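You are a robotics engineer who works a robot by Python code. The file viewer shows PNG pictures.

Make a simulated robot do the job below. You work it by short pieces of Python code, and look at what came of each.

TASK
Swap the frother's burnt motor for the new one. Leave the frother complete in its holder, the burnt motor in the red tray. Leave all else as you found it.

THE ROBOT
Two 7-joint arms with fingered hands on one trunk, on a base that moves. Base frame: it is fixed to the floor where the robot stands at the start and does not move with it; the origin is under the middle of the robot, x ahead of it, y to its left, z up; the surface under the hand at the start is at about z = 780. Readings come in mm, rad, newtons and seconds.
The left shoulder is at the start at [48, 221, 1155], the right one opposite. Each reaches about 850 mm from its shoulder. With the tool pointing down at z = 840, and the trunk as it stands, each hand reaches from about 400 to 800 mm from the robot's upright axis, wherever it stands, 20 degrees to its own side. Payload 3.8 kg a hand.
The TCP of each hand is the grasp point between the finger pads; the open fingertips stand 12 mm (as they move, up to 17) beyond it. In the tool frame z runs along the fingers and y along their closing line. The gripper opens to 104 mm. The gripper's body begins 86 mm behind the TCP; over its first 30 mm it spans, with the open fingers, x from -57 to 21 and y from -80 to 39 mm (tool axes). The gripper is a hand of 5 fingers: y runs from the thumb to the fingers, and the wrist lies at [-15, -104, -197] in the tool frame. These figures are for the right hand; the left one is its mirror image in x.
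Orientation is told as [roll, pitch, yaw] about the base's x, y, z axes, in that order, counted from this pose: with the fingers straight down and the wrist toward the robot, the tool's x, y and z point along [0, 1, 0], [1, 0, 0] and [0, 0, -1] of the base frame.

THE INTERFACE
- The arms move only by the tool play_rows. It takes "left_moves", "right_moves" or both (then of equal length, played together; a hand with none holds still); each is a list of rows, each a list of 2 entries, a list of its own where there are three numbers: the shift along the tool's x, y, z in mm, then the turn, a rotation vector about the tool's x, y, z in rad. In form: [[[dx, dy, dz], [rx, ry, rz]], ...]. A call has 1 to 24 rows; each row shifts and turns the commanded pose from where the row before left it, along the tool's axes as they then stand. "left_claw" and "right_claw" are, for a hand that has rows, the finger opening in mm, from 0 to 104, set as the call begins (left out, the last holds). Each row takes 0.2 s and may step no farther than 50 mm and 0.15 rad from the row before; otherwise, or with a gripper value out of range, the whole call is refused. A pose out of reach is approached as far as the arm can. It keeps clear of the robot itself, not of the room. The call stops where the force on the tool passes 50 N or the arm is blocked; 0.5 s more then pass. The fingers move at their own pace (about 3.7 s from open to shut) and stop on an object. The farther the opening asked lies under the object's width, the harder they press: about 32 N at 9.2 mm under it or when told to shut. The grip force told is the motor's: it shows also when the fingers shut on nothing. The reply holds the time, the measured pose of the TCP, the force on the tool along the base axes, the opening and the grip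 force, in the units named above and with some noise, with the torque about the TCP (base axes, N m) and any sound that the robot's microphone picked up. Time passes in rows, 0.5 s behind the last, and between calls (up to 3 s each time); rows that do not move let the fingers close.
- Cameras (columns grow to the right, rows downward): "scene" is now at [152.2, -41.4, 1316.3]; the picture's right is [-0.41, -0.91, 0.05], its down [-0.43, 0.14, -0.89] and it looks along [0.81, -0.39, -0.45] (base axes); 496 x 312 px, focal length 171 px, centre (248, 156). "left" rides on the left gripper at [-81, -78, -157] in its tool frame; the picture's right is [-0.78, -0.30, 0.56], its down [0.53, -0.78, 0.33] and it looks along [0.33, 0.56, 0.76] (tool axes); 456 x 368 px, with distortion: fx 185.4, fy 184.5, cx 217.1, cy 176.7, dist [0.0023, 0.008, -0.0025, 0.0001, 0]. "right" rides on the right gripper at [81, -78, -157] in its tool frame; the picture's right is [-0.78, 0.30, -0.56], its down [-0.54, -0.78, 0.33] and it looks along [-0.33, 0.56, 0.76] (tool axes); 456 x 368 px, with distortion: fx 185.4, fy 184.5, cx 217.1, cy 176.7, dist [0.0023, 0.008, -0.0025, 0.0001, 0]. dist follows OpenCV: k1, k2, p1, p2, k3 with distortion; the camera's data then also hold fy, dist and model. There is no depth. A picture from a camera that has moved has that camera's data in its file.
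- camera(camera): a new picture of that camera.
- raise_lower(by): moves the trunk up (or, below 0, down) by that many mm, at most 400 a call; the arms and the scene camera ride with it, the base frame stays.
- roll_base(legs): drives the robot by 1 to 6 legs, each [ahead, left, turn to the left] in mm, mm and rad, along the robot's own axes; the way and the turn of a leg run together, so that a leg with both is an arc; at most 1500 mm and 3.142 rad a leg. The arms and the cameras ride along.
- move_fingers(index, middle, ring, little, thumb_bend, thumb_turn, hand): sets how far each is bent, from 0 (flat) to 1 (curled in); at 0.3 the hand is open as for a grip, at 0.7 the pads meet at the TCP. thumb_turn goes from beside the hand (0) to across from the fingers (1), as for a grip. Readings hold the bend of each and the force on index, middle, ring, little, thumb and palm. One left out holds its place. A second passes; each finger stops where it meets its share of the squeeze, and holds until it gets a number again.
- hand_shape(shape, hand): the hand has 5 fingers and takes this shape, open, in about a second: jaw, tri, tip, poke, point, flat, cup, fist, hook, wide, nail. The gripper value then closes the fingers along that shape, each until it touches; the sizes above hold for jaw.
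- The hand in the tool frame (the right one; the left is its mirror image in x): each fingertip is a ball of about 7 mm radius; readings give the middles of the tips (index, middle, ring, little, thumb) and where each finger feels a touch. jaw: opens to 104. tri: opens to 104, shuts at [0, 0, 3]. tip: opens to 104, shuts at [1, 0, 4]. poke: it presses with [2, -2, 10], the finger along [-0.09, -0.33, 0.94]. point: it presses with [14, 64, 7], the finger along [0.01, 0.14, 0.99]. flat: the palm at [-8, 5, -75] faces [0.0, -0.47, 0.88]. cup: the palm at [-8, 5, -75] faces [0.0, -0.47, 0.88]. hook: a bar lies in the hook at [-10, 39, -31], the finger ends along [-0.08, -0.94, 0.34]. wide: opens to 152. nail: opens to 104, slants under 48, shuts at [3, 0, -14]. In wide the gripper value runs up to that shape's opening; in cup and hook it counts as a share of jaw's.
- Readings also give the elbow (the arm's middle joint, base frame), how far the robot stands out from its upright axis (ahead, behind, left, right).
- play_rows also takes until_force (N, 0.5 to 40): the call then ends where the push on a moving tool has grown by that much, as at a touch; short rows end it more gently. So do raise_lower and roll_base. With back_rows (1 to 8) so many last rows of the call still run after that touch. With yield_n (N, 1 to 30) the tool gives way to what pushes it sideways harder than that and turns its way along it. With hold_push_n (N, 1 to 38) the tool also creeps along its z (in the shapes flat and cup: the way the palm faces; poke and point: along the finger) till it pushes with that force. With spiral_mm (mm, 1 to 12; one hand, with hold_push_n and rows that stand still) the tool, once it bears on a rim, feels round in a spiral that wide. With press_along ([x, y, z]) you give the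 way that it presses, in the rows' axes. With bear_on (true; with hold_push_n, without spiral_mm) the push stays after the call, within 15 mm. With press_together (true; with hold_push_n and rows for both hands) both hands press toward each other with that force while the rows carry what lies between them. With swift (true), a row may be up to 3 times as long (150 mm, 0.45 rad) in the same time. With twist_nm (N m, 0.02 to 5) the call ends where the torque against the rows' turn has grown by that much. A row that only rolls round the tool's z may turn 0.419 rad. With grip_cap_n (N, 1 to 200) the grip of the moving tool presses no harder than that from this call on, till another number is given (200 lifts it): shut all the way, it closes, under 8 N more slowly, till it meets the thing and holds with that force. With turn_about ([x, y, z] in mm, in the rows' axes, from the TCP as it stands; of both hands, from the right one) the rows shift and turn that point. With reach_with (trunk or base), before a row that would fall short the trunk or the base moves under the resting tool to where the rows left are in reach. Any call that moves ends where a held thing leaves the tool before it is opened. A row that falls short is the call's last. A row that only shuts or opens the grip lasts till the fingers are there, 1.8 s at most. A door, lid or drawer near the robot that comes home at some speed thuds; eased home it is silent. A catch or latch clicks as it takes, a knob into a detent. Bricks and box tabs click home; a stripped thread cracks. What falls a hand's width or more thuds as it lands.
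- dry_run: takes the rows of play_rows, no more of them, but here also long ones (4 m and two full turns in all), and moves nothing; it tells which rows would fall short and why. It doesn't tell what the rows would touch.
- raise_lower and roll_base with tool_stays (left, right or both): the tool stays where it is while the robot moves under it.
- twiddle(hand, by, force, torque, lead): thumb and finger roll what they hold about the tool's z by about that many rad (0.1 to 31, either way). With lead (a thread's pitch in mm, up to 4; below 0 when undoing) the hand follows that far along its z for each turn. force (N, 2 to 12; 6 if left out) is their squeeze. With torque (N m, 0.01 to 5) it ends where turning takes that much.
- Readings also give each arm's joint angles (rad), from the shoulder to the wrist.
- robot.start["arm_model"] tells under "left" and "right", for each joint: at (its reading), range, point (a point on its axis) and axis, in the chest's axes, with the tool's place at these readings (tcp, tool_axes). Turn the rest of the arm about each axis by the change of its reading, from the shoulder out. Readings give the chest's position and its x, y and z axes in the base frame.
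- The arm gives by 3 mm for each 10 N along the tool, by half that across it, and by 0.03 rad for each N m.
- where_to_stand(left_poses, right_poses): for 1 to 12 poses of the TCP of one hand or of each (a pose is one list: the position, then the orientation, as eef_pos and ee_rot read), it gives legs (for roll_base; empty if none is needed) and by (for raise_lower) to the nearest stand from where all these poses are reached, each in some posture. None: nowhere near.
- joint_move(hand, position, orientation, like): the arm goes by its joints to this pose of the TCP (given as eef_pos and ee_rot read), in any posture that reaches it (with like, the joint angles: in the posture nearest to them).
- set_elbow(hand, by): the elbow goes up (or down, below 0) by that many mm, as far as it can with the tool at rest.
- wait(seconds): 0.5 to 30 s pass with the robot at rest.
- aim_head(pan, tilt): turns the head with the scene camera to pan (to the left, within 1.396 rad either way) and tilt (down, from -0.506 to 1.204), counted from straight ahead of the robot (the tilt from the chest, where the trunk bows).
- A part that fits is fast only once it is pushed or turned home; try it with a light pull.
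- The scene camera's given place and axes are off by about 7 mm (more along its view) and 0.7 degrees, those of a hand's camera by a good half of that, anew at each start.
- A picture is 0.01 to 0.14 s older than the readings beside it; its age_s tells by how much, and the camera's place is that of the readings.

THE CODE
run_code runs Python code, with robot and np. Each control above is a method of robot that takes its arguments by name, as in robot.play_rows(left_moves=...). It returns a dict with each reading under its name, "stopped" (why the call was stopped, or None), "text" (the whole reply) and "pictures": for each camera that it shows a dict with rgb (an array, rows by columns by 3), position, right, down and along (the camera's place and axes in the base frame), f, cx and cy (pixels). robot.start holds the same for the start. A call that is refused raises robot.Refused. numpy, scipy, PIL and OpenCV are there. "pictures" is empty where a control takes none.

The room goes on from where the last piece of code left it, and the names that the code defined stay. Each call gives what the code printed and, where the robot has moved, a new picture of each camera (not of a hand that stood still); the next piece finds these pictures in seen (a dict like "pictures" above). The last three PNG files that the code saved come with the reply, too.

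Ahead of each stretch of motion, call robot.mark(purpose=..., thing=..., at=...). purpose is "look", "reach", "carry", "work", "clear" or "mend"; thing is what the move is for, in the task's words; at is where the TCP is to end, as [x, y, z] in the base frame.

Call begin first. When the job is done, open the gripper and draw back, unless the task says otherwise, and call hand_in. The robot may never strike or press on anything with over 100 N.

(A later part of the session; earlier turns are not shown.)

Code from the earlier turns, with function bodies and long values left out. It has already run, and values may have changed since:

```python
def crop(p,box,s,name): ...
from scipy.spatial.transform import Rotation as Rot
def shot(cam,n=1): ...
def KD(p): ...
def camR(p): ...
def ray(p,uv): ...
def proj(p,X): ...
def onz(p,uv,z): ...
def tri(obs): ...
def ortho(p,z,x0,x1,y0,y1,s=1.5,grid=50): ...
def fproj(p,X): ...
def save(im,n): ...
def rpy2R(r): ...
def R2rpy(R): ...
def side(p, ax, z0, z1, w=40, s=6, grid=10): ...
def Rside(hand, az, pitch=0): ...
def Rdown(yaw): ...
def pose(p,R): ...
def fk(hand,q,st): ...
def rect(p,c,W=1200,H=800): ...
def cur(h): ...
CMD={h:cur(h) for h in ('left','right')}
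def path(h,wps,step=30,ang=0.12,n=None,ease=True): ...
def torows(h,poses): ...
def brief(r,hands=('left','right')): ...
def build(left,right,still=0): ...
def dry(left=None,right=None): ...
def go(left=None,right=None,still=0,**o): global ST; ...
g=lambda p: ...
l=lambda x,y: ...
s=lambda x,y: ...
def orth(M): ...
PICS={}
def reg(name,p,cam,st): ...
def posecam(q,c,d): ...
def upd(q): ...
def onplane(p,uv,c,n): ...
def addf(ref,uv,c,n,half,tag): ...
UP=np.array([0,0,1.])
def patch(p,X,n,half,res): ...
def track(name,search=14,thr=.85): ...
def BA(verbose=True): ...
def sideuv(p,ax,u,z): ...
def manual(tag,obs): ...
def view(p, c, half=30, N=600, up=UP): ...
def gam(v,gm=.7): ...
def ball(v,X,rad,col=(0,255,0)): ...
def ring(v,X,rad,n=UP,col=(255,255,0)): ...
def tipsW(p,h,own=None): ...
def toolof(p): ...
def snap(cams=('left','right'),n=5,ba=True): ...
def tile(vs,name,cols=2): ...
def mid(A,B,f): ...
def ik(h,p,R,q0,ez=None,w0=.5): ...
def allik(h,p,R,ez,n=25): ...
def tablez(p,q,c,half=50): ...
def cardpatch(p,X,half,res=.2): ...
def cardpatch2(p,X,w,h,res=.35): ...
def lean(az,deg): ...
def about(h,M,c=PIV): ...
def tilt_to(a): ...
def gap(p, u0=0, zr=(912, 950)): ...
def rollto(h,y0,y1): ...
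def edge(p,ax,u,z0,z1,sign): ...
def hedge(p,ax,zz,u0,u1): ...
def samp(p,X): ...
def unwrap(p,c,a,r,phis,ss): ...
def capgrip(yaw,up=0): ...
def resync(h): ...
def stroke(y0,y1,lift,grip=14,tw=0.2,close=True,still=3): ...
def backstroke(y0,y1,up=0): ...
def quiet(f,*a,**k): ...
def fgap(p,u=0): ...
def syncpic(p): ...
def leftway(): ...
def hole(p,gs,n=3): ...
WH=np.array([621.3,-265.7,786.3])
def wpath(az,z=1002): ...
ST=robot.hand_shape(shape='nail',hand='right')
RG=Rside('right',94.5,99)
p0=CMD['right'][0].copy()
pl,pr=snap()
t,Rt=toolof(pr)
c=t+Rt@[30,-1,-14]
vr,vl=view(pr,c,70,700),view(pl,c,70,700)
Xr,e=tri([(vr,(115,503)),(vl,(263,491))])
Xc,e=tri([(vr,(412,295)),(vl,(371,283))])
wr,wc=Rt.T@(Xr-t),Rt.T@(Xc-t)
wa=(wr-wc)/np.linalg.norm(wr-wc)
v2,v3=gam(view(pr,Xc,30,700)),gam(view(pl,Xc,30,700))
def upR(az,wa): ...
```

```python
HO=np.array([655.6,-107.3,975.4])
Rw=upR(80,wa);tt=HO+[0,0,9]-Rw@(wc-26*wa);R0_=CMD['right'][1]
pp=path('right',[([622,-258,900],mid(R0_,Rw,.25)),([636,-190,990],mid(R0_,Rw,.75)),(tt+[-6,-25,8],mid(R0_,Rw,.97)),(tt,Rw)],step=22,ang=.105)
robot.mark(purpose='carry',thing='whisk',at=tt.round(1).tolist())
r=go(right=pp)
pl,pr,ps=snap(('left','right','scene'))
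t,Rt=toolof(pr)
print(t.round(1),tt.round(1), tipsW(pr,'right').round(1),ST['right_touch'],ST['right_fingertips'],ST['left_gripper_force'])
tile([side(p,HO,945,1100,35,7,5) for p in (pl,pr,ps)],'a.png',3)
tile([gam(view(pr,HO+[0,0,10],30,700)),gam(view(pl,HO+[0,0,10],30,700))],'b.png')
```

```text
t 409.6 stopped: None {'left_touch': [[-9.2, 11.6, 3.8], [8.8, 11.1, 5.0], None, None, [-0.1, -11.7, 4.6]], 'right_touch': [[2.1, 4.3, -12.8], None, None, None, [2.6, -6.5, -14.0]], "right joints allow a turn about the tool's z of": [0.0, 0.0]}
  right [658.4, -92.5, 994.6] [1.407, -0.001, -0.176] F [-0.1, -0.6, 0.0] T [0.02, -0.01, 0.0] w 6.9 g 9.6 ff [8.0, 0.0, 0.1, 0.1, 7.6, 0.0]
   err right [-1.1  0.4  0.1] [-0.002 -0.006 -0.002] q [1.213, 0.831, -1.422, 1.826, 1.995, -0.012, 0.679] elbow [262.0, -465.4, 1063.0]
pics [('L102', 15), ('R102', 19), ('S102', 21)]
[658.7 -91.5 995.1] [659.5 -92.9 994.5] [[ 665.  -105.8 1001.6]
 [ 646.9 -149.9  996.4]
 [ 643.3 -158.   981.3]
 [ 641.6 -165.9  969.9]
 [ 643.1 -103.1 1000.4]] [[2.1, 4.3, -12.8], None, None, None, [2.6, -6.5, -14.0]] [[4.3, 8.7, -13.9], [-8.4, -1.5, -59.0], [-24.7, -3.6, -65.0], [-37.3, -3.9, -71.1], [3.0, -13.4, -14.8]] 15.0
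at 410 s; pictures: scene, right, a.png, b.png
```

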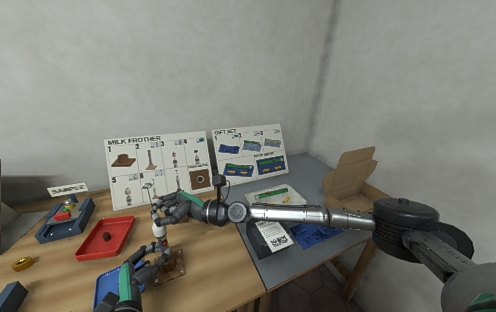

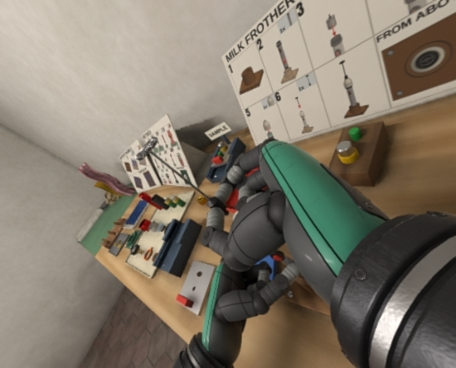

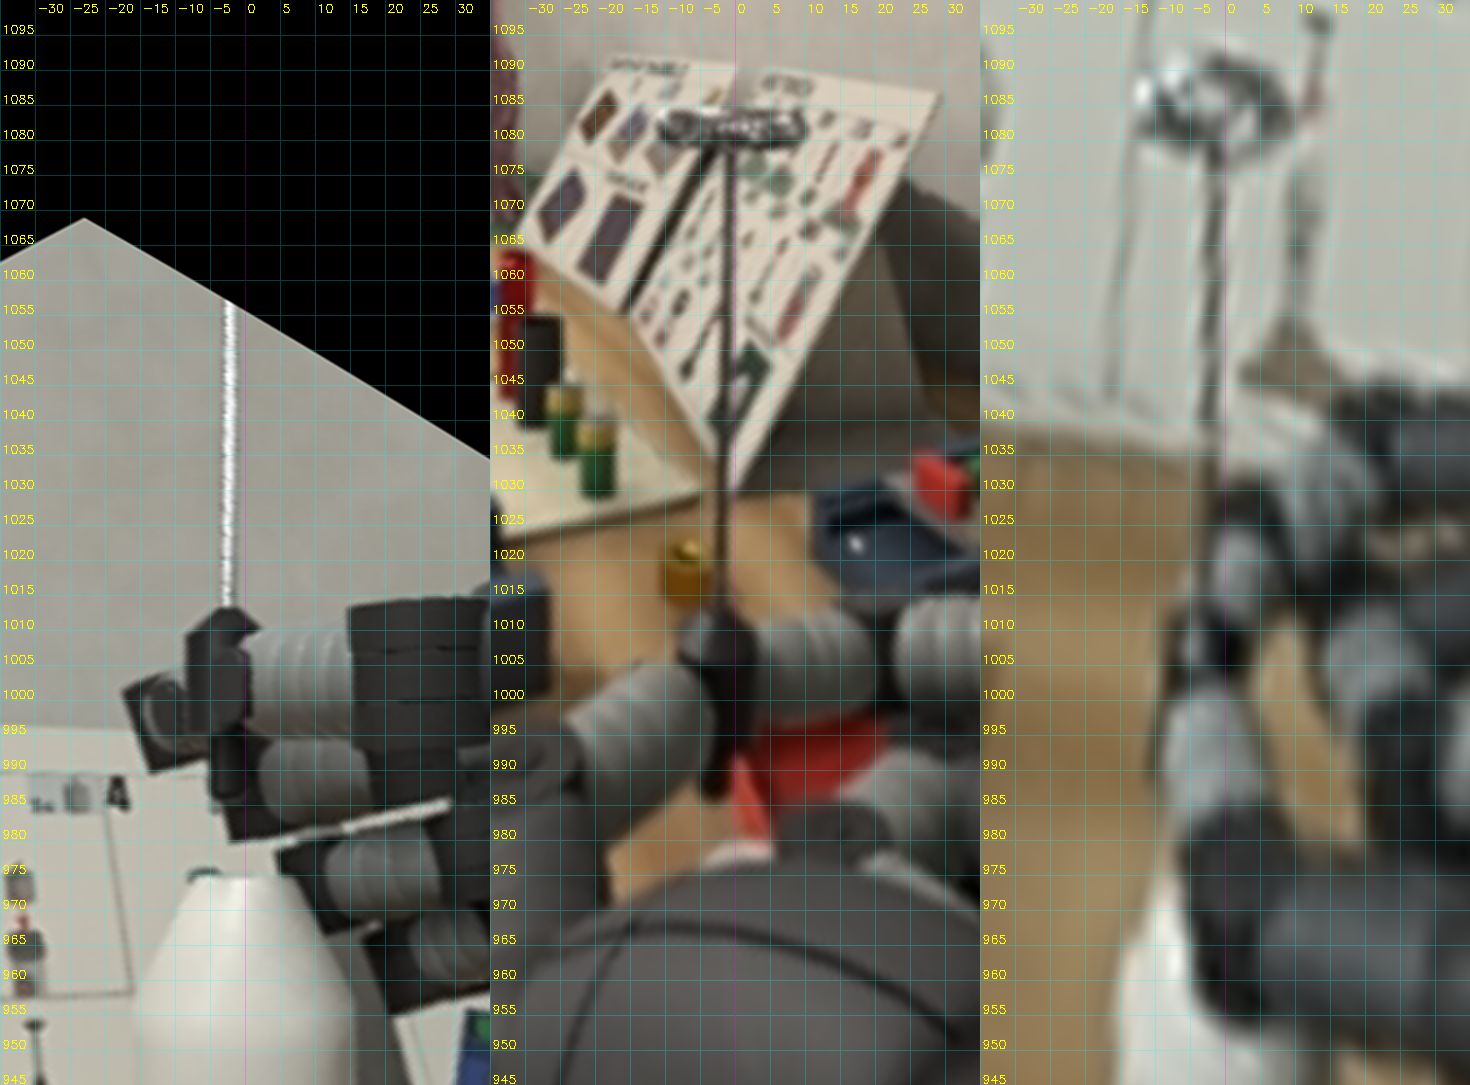

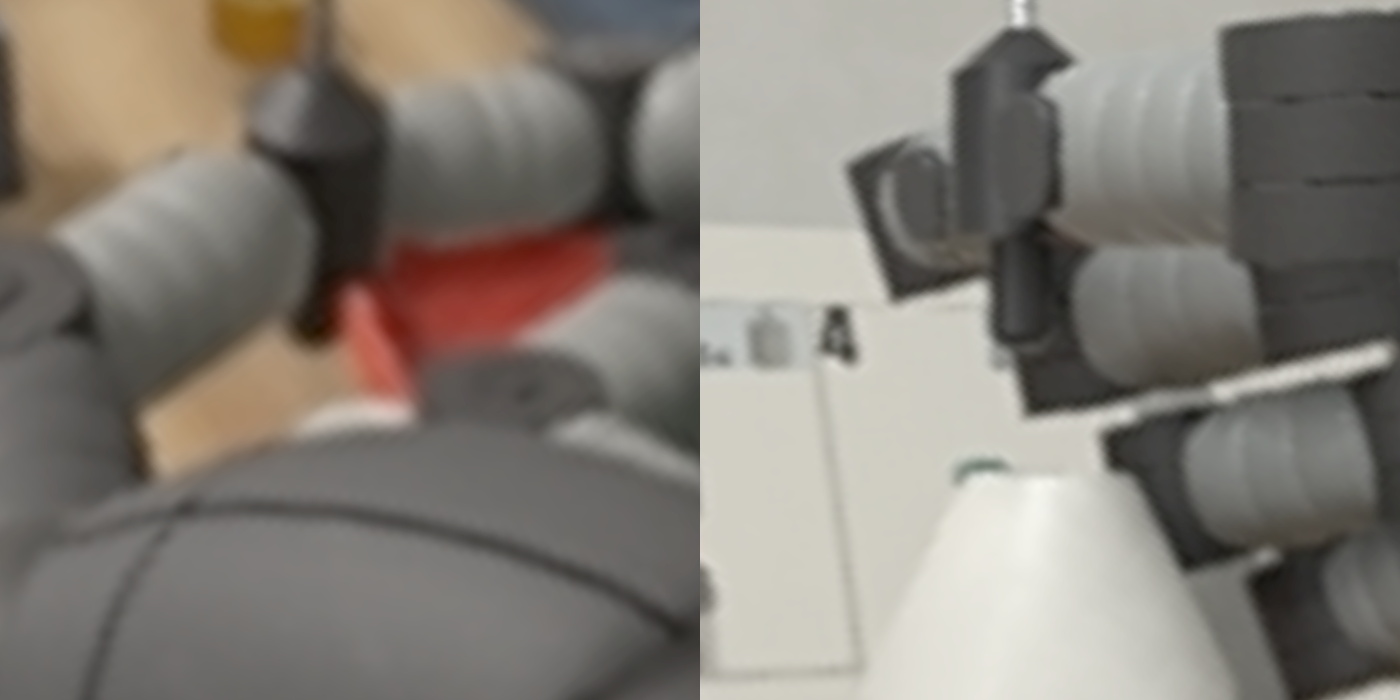

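```python
def axxy(obs,ax):
    A=[];b=[]
    for p,u in obs:
        d=np.array(ax[:2])-p['position'][:2];d/=np.linalg.norm(d);A.append([d[1],-d[0]]);b.append(u)
    return np.array(ax[:2])+np.linalg.lstsq(np.array(A),np.array(b),rcond=None)[0]
print('stub',axxy([(pl,-2.8),(pr,-2.8)],HO),'hubtop',axxy([(pl,-2.6),(pr,-2.1),(ps,-2.8)],HO),'z1055',axxy([(pl,-2.0),(pr,-1.2),(ps,-1.9)],HO))
vs=[]
for p in (pr,pl,ps,PICS['S98']):
    v=gam(view(p,HO,22,600),.9);ring(v,HO,7);ring(v,HO,3.25);ring(v,HO-[0,0,18.5],16,col=(255,0,0));vs.append(v)
tile(vs,'a.png')
print([ (k,PICS[k]['position'].round(0).tolist()) for k in list(PICS)[-40:] if k[0]=='R'])
```

```text
stub [ 655.26431427 -103.4668377 ] hubtop [ 655.66129709 -104.2672689 ] z1055 [ 655.97277769 -105.23491109]
[('R81', [544.0, -97.0, 1107.0]), ('R83', [672.0, 3.0, 1105.0]), ('R88', [673.0, 4.0, 1103.0]), ('R89', [607.0, -7.0, 1104.0]), ('R90', [633.0, 1.0, 1104.0]), ('R91', [574.0, -33.0, 1104.0]), ('R92', [580.0, -23.0, 1103.0]), ('R93', [534.0, -165.0, 948.0]), ('R94', [534.0, -166.0, 931.0]), ('R95', [533.0, -166.0, 931.0]), ('R96', [532.0, -167.0, 954.0]), ('R97', [536.0, -180.0, 949.0]), ('R98', [536.0, -180.0, 949.0]), ('R99', [536.0, -176.0, 917.0]), ('R100', [536.0, -176.0, 917.0]), ('R101', [535.0, -176.0, 947.0]), ('R102', [557.0, -218.0, 1097.0])]
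at 410 s; pictures: a.png
```

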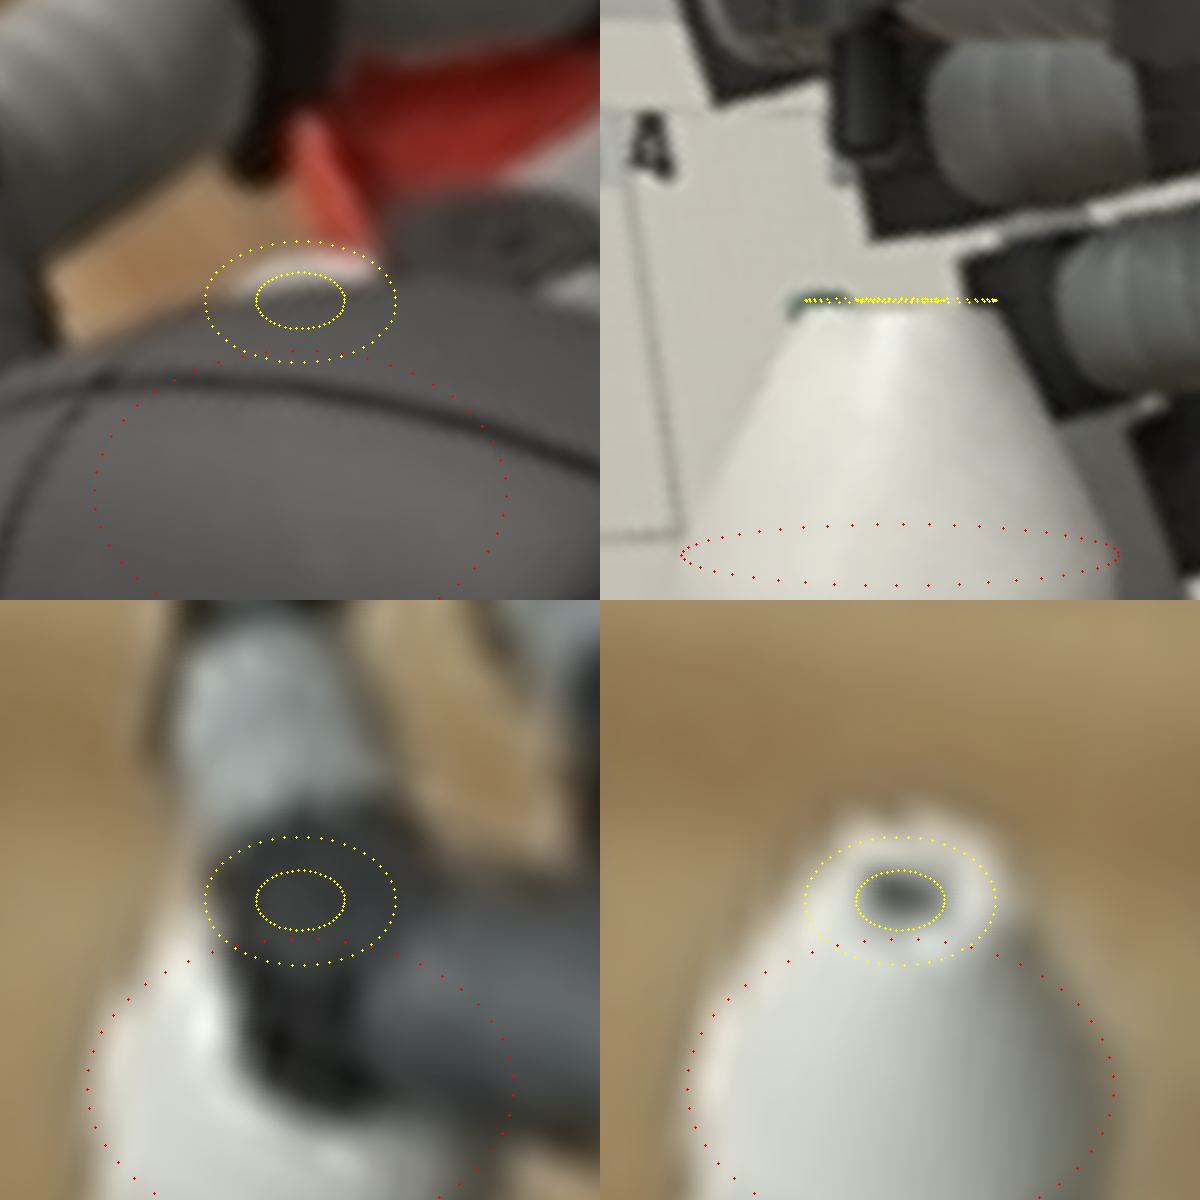

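```python
p0,R0_=CMD['right'];tt=p0+[0.6,-4.0,-8.5]
robot.mark(purpose='carry',thing='whisk',at=tt.round(1).tolist())
r=go(right=path('right',[(tt,R0_)],n=4))
pl,pr=snap()
t,Rt=toolof(pr);print(t.round(1),tt.round(1),ST['right_fingertips'])
tile([side(p,HO,960,1025,25,14,5) for p in (pl,pr)],'a.png',2)
```

```text
t 410.8 stopped: None {'left_touch': [[-8.8, 10.4, 3.8], [8.4, 10.4, 4.4], None, None, [-0.5, -10.6, 4.2]], 'right_touch': [[2.9, 3.4, -12.2], None, None, None, [2.8, -7.2, -13.1]], "right joints allow a turn about the tool's z of": [0.0, 0.0]}
  right [660.2, -96.1, 984.3] [1.406, -0.001, -0.176] F [-0.5, 0.1, -0.1] T [0.02, 0.01, 0.02] w 6.9 g 9.4 ff [7.9, 0.0, 0.1, 0.0, 7.6, 0.0]
   err right [ 0.1  0.8 -1.7] [-0.003 -0.006 -0.002] q [1.101, 0.817, -1.311, 1.803, 1.977, -0.066, 0.628] elbow [255.9, -459.0, 1041.6]
pics [('L103', 15), ('R103', 18)]
[659.8 -96.4 984.5] [660.1 -96.9 986. ] [[4.3, 8.7, -13.9], [-8.4, -1.5, -59.0], [-24.7, -3.6, -65.0], [-37.3, -3.9, -71.1], [3.0, -13.4, -14.8]]
at 411 s; pictures: scene, right, a.png
```

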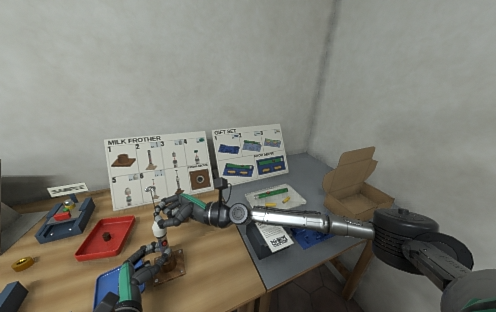

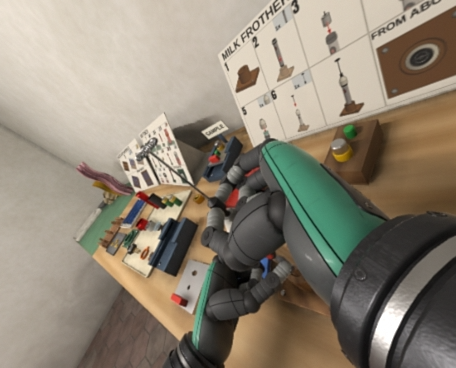

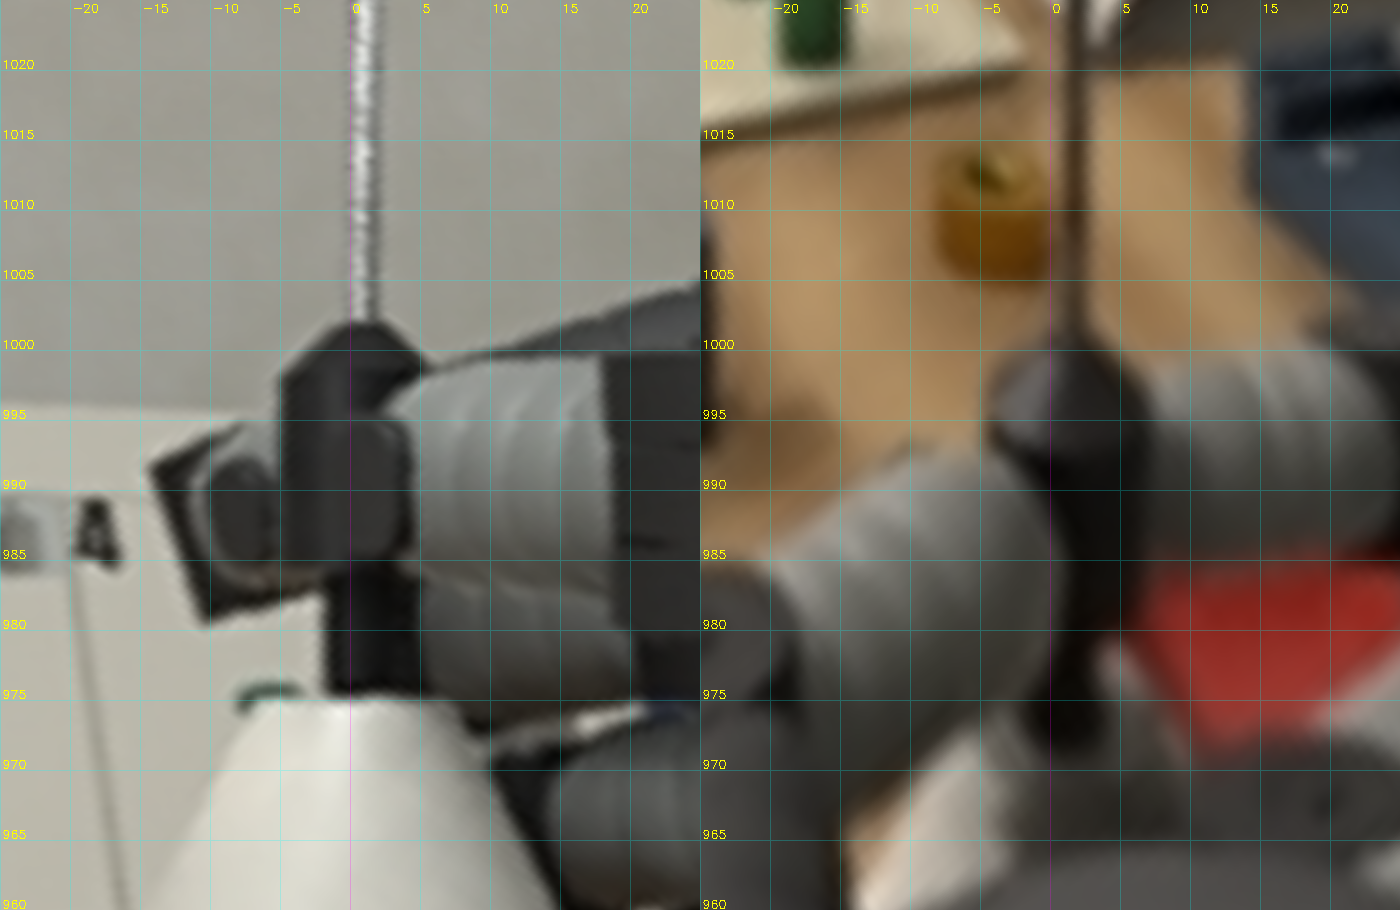

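```python
p0,R0_=CMD['right'];tt=p0+[-.2,.8,-10]
robot.mark(purpose='work',thing='whisk',at=tt.round(1).tolist())
r=go(right=[(p0+[-.2,.8,-dz],R0_) for dz in (0.5,1.5,2.5,3.5,4.5,5.5,6.5,7.5,8.5,9.3,10)],until_force=4)
pl,pr=snap()
t,Rt=toolof(pr);print(t.round(1),tt.round(1),ST['right_fingertips'],ST['left_contact_force'])
tile([side(p,HO,960,1025,25,14,5) for p in (pl,pr)],'a.png',2)
```

```text
t 413.0 stopped: stopped in row 9 (right hand): the force on the tool changed by as much as was asked; the commanded pose now lies on the row's line, as far along as the tool got {'left_touch': [[-9.2, 10.6, 3.4], [8.9, 10.5, 4.5], None, None, [-0.6, -11.0, 4.5]], 'right_touch': [[2.8, 3.6, -12.3], None, None, None, [3.9, -7.5, -13.7]], "right joints allow a turn about the tool's z of": [0.0, 0.0], 'stopped in row 9 (right hand)': "the force on the tool changed by as much as was asked; the commanded pose now lies on the row's line, as far along as the tool got"}
  right [659.0, -96.9, 979.5] [1.406, -0.001, -0.177] F [-0.1, -0.1, 1.6] T [-0.03, 0.0, 0.01] w 7.0 g 9.2 ff [8.1, 0.0, 0.0, 0.0, 7.9, 0.0]
   err right [-0.9 -0.8  3.5] [-0.003 -0.006 -0.003] q [1.073, 0.808, -1.285, 1.796, 1.974, -0.077, 0.613] elbow [253.1, -457.7, 1038.7]
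pics [('L104', 14), ('R104', 17)]
[660.1 -96.4 980.8] [659.9 -96.1 976. ] [[4.3, 8.7, -13.9], [-8.4, -1.5, -59.0], [-24.7, -3.6, -65.0], [-37.3, -3.9, -71.1], [3.0, -13.4, -14.8]] [1.1, -1.0, 0.3]
at 413 s; pictures: scene, right, a.png
```

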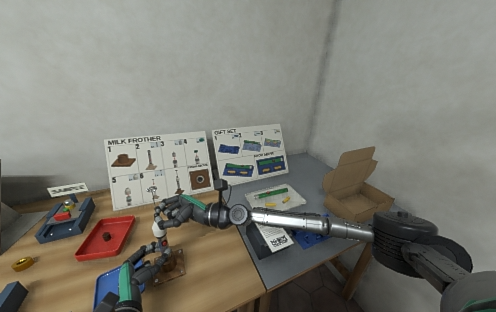

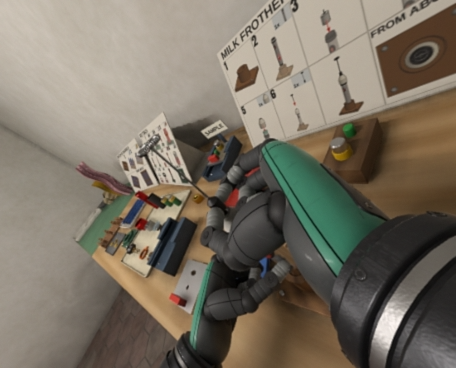

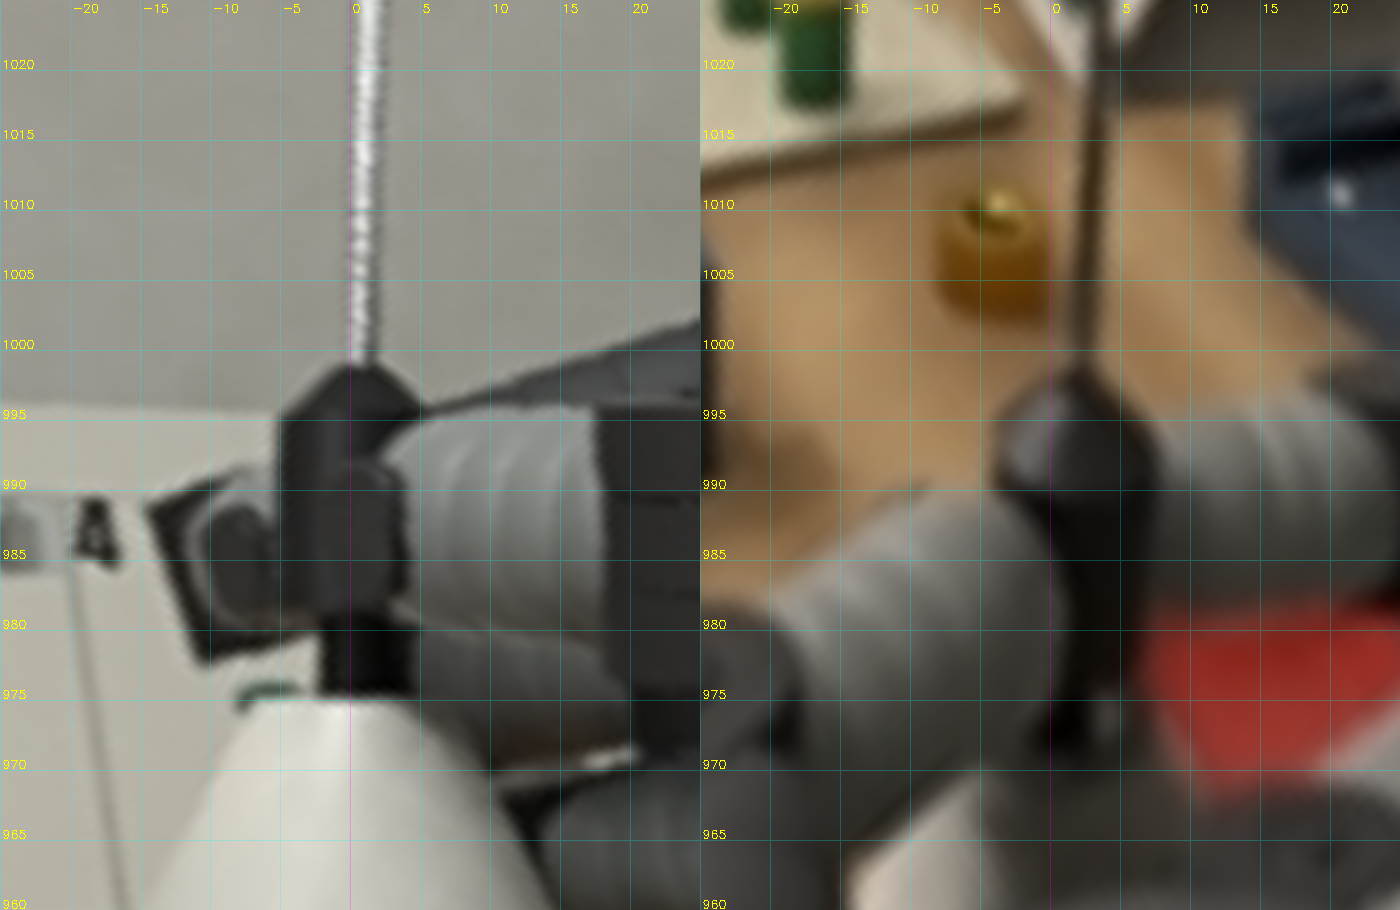

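```python
tile([side(p,HO,945,1090,30,7,5) for p in (pl,pr)]+[side(PICS['L9'],HO,945,1090,30,7,5)],'a.png',3)
print('hubtop',axxy([(pl,.6),(pr,2.1)],HO),'z1025',axxy([(pl,1.4),(pr,3.4)],HO),'stub',axxy([(pl,.1),(pr,.6)],HO))
print(CMD['right'][0],cur('right')[0],t)
```

```text
hubtop [ 656.86233968 -109.05973622] z1025 [ 657.36700843 -110.47662786] stub [ 656.00679842 -107.74819326]
[659.  -96.9 979.5] [659.  -96.9 979.5] [660.12483176 -96.3656771  980.80546128]
at 413 s; pictures: a.png
```

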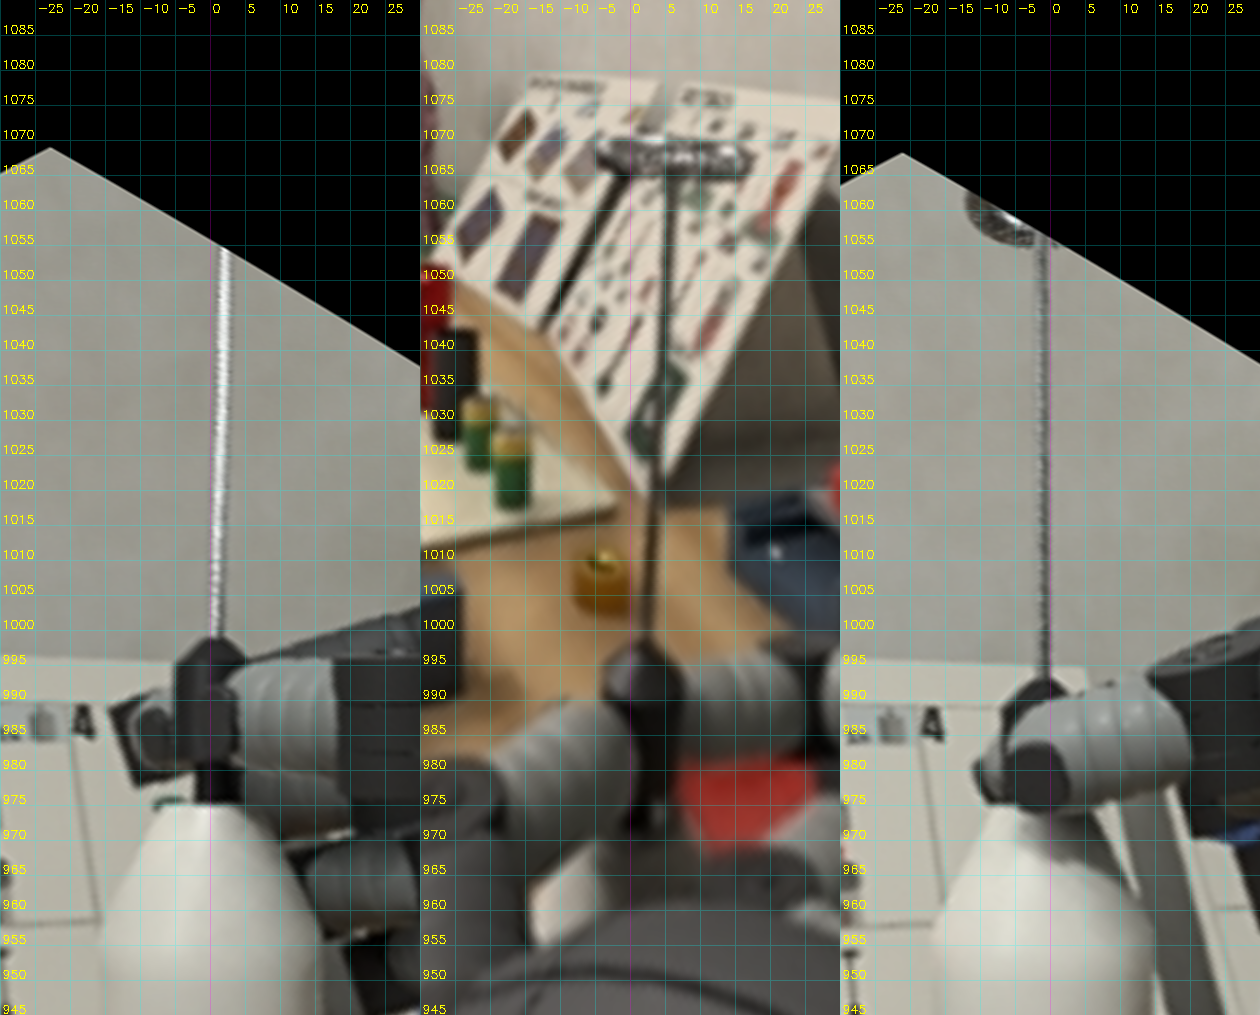

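```python
p0=np.array([659.9,-96.3,980.3]);CMD['right']=(p0,R0_);tt=p0+[-.7,1.1,-8]
robot.mark(purpose='work',thing='whisk',at=tt.round(1).tolist())
r=go(right=[(p0+[-.7,1.1,-dz],R0_) for dz in (0,0,0,1,2,3,4,5,6,7,8)],until_force=10,right_claw=0,grip_cap_n=18)
pl,pr=snap()
t,Rt=toolof(pr);print(t.round(1),tt.round(1),ST['right_fingertips'],ST['left_contact_force'])
tile([side(p,HO,960,1025,25,14,5) for p in (pl,pr)],'a.png',2)
```

```text
t 415.5 stopped: None {'left_touch': [[-8.5, 10.8, 4.6], [9.3, 10.8, 4.5], None, None, [0.1, -10.9, 4.1]], 'right_touch': [[3.5, 3.9, -12.4], None, None, None, [4.7, -7.0, -13.5]], "right joints allow a turn about the tool's z of": [0.0, 0.0]}
  right [659.7, -93.8, 976.1] [1.406, -0.004, -0.176] F [0.1, 0.3, 10.5] T [-0.09, 0.02, 0.0] w 6.5 g 17.6 ff [16.5, 0.0, 0.0, 0.1, 16.6, 0.0]
   err right [0.5 1.4 3.8] [-0.003 -0.009 -0.002] q [1.047, 0.799, -1.265, 1.791, 1.969, -0.079, 0.597] elbow [254.2, -455.4, 1033.6]
pics [('L105', 14), ('R105', 18)]
[659.3 -94.3 977.9] [659.2 -95.2 972.3] [[4.3, 8.7, -13.9], [-8.4, -1.5, -59.0], [-24.7, -3.6, -65.0], [-37.3, -3.9, -71.1], [3.9, -11.2, -15.4]] [1.2, 1.5, 0.4]
at 416 s; pictures: scene, right, a.png
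```

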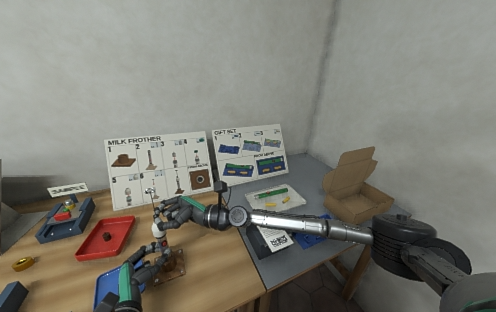

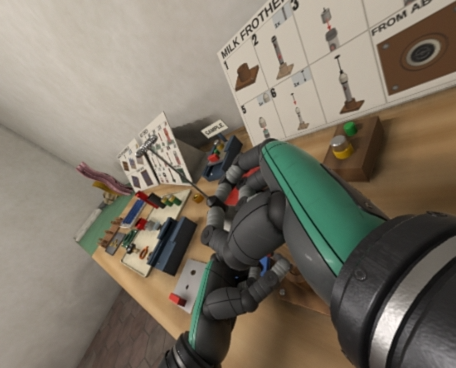

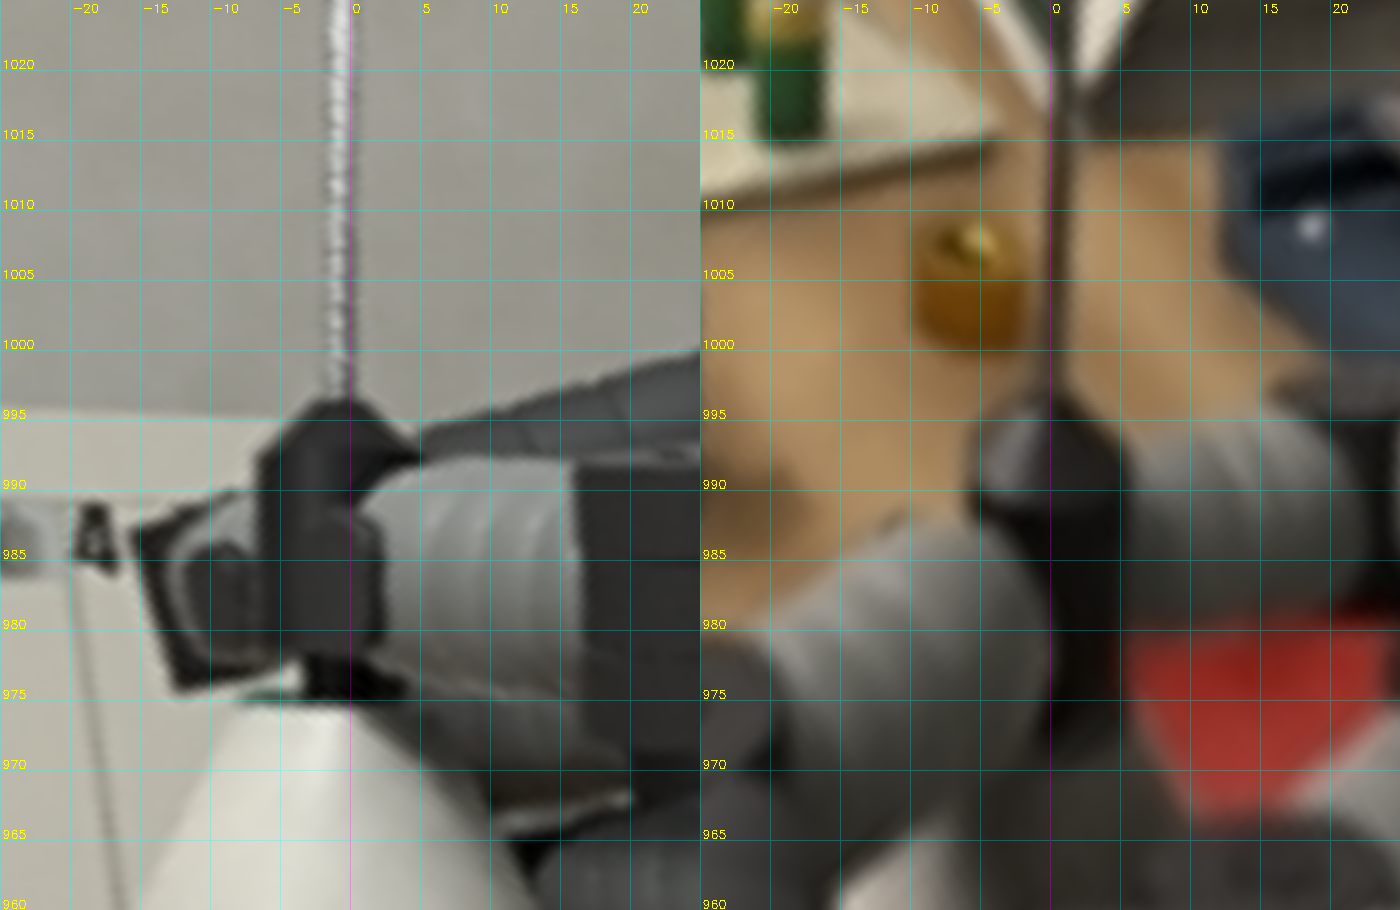

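```python
p0,R0_=CMD['right'];tt=p0+[0,-.9,-6.5]
robot.mark(purpose='work',thing='whisk',at=[659.3,-95,973.5])
r=go(right=[(p0+[0,-.9*dz/6.5,-dz],R0_) for dz in (0,0,1,2,3,4,5,6,6.5)],until_force=10,right_claw=0,grip_cap_n=26)
pl,pr=snap()
t,Rt=toolof(pr);print(t.round(1),tt.round(1),ST['right_fingertips'],ST['left_contact_force'])
tile([side(p,HO,960,1025,25,14,5) for p in (pl,pr)],'a.png',2)
```

```text
t 417.6 stopped: None {'left_touch': [[-8.9, 11.5, 4.4], [9.1, 11.0, 4.8], None, None, [-0.6, -10.6, 4.1]], 'right_touch': [[2.2, 3.8, -10.7], None, None, None, [3.5, -6.9, -13.2]], "right joints allow a turn about the tool's z of": [0.0, -2.094], 'heard': 'snap'}
  right [659.8, -95.8, 973.2] [1.407, -0.008, -0.176] F [0.9, 0.4, 14.1] T [-0.15, 0.03, 0.04] w 6.1 g 26.1 ff [24.9, 0.0, 0.0, 0.0, 23.9, 0.0]
   err right [0.6 0.3 7.4] [-0.003 -0.013 -0.002] q [1.005, 0.789, -1.225, 1.782, 1.969, -0.096, 0.567] elbow [248.0, -452.0, 1024.3]
pics [('L106', 15), ('R106', 18)]
[659.3 -94.7 974.1] [659.2 -96.1 965.8] [[4.3, 8.7, -13.9], [-8.4, -1.5, -59.0], [-24.7, -3.6, -65.0], [-37.3, -3.9, -71.1], [3.9, -11.2, -15.4]] [2.1, 0.0, -0.6]
at 418 s; pictures: scene, right, a.png
```

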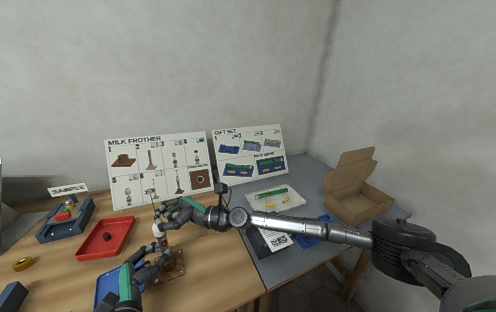

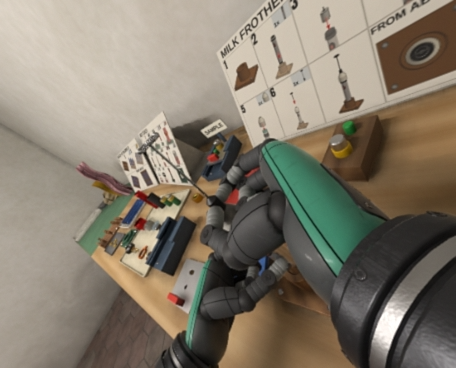

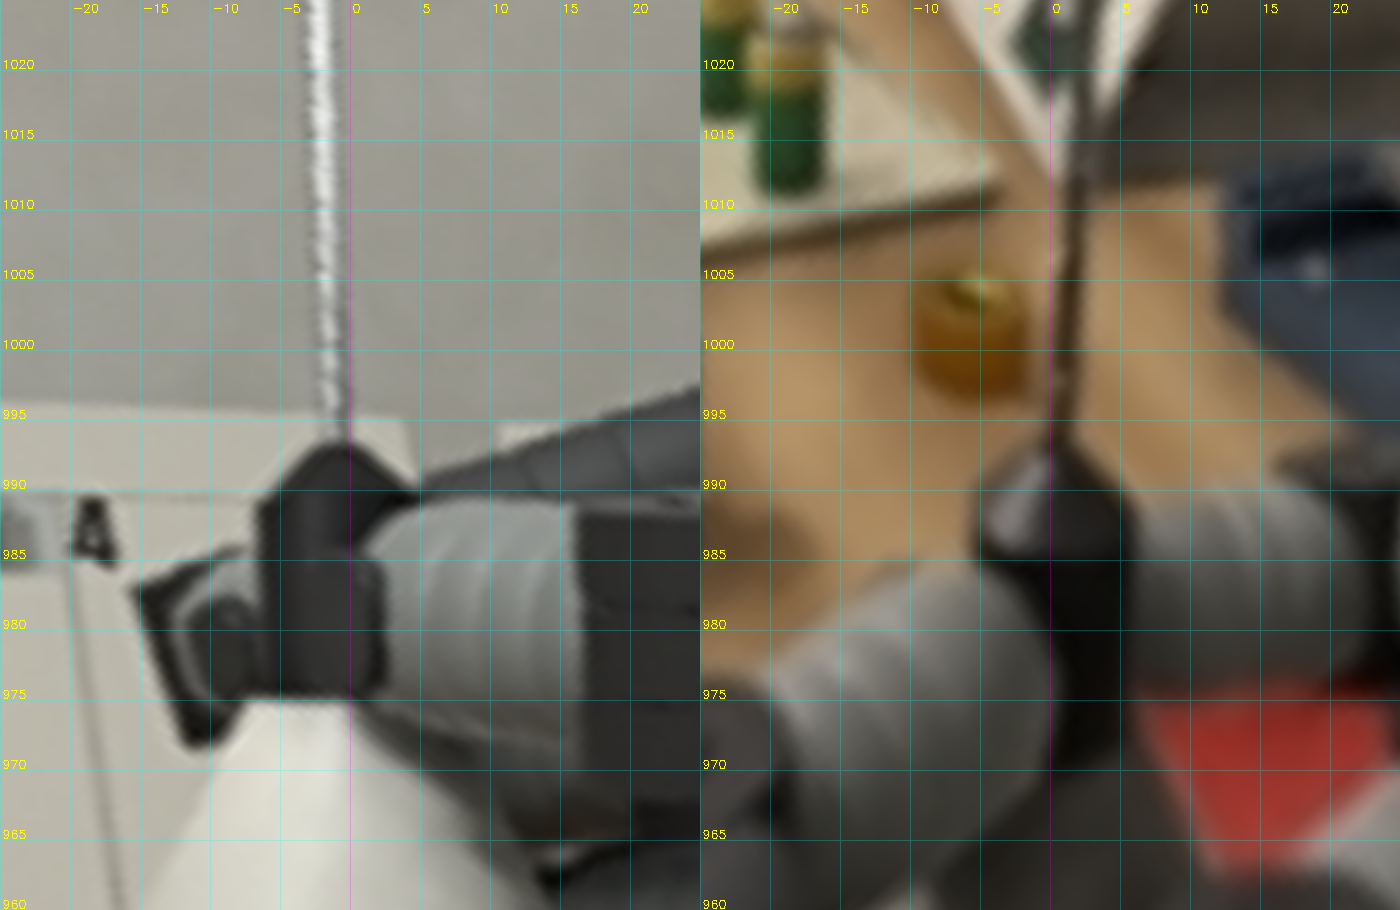

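```python
p0,R0_=CMD['right'];tt=np.array([659.0,-95.8,975.0])
robot.mark(purpose='work',thing='whisk',at=tt.tolist())
r=go(right=path('right',[(tt,R0_)],n=6),still=3,right_claw=0,grip_cap_n=15)
pl,pr=snap()
t,Rt=toolof(pr);print(t.round(1),tt.round(1),ST['right_fingertips'],ST['left_contact_force'])
tile([side(p,HO,960,1025,25,14,5) for p in (pl,pr)],'a.png',2)
```

```text
t 419.4 stopped: None {'left_mean force': [-0.19, 0.59, -0.31], 'left_touch': [[-9.5, 11.1, 3.8], [9.9, 10.7, 4.8], None, None, [-0.4, -11.3, 4.0]], 'right_mean force': [0.28, -0.23, -0.62], 'right_touch': [[3.3, 3.9, -12.8], None, None, None, [2.0, -7.2, -14.6]], "right joints allow a turn about the tool's z of": [0.0, 0.0]}
  right [658.4, -96.2, 975.1] [1.405, 0.001, -0.177] F [0.3, -0.3, -1.2] T [-0.01, 0.0, 0.01] w 6.1 g 15.7 ff [14.2, 0.0, 0.0, 0.0, 13.8, 0.0]
   err right [-0.6 -0.4  0.1] [-0.003 -0.003 -0.003] q [1.051, 0.803, -1.272, 1.794, 1.962, -0.079, 0.609] elbow [252.1, -454.0, 1034.6]
pics [('L107', 14), ('R107', 18)]
[658.6 -94.8 976.2] [659.  -95.8 975. ] [[4.3, 8.7, -13.9], [-8.4, -1.5, -59.0], [-24.7, -3.6, -65.0], [-37.3, -3.9, -71.1], [2.3, -12.0, -14.5]] [-0.3, 0.8, -0.5]
at 419 s; pictures: scene, a.png
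```

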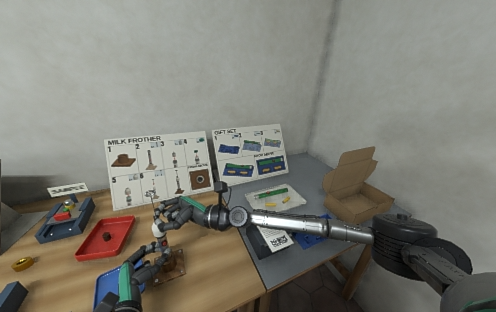

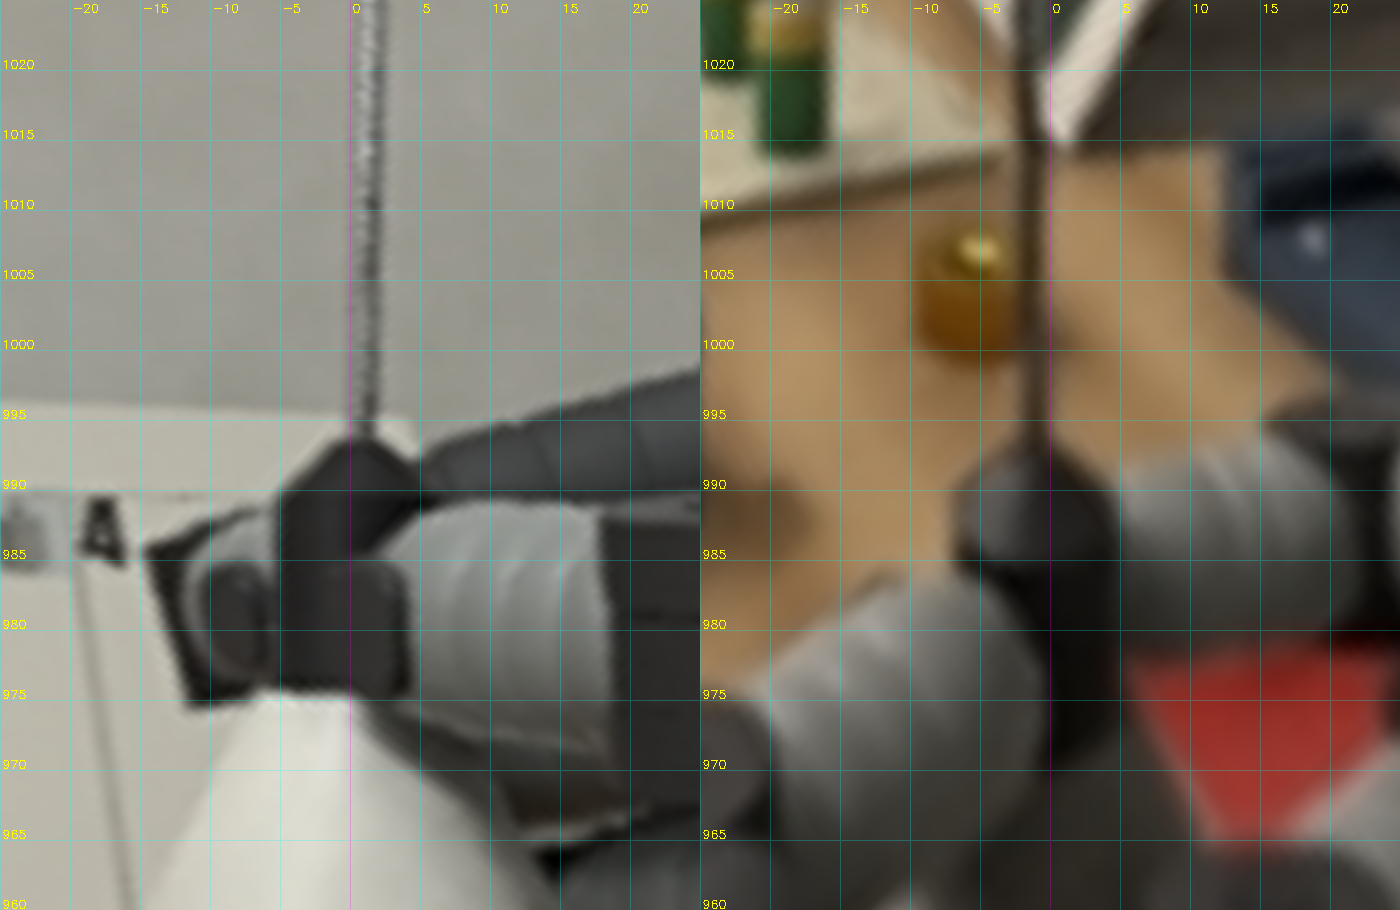

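```python
p0,R0_=CMD['right'];tt=p0+[.5,.2,2.6]
robot.mark(purpose='work',thing='whisk',at=tt.round(1).tolist())
r=go(right=path('right',[(tt,R0_)],n=3),still=2)
pl,pr=snap()
t,Rt=toolof(pr);print(t.round(1),tt.round(1),ST['right_fingertips'],ST['left_contact_force'])
tile([side(p,HO,960,1025,25,14,5) for p in (pl,pr)],'a.png',2)
```

```text
t 420.5 stopped: None {'left_mean force': [0.57, 0.15, 1.85], 'left_touch': [[-9.1, 10.8, 3.6], [9.0, 10.7, 4.9], None, None, [-0.1, -11.1, 4.3]], 'right_mean force': [0.07, -0.3, -3.08], 'right_touch': [[3.6, 4.0, -11.6], None, None, None, [2.0, -6.7, -14.3]], "right joints allow a turn about the tool's z of": [0.0, 0.0]}
  right [658.6, -96.0, 976.6] [1.407, 0.001, -0.177] F [-0.1, 0.6, -3.8] T [0.03, 0.03, 0.0] w 6.1 g 14.5 ff [14.0, 0.0, 0.0, 0.1, 13.7, 0.0]
   err right [-0.9 -0.4 -1. ] [-0.001 -0.004 -0.003] q [1.056, 0.803, -1.276, 1.794, 1.962, -0.077, 0.613] elbow [254.8, -455.7, 1035.2]
pics [('L108', 14), ('R108', 18)]
[659.2 -95.2 977. ] [659.5 -95.6 977.6] [[4.3, 8.7, -13.9], [-8.4, -1.5, -59.0], [-24.7, -3.6, -65.0], [-37.3, -3.9, -71.1], [2.3, -12.0, -14.5]] [-0.1, 0.4, 1.5]
at 421 s; pictures: scene, a.png
```

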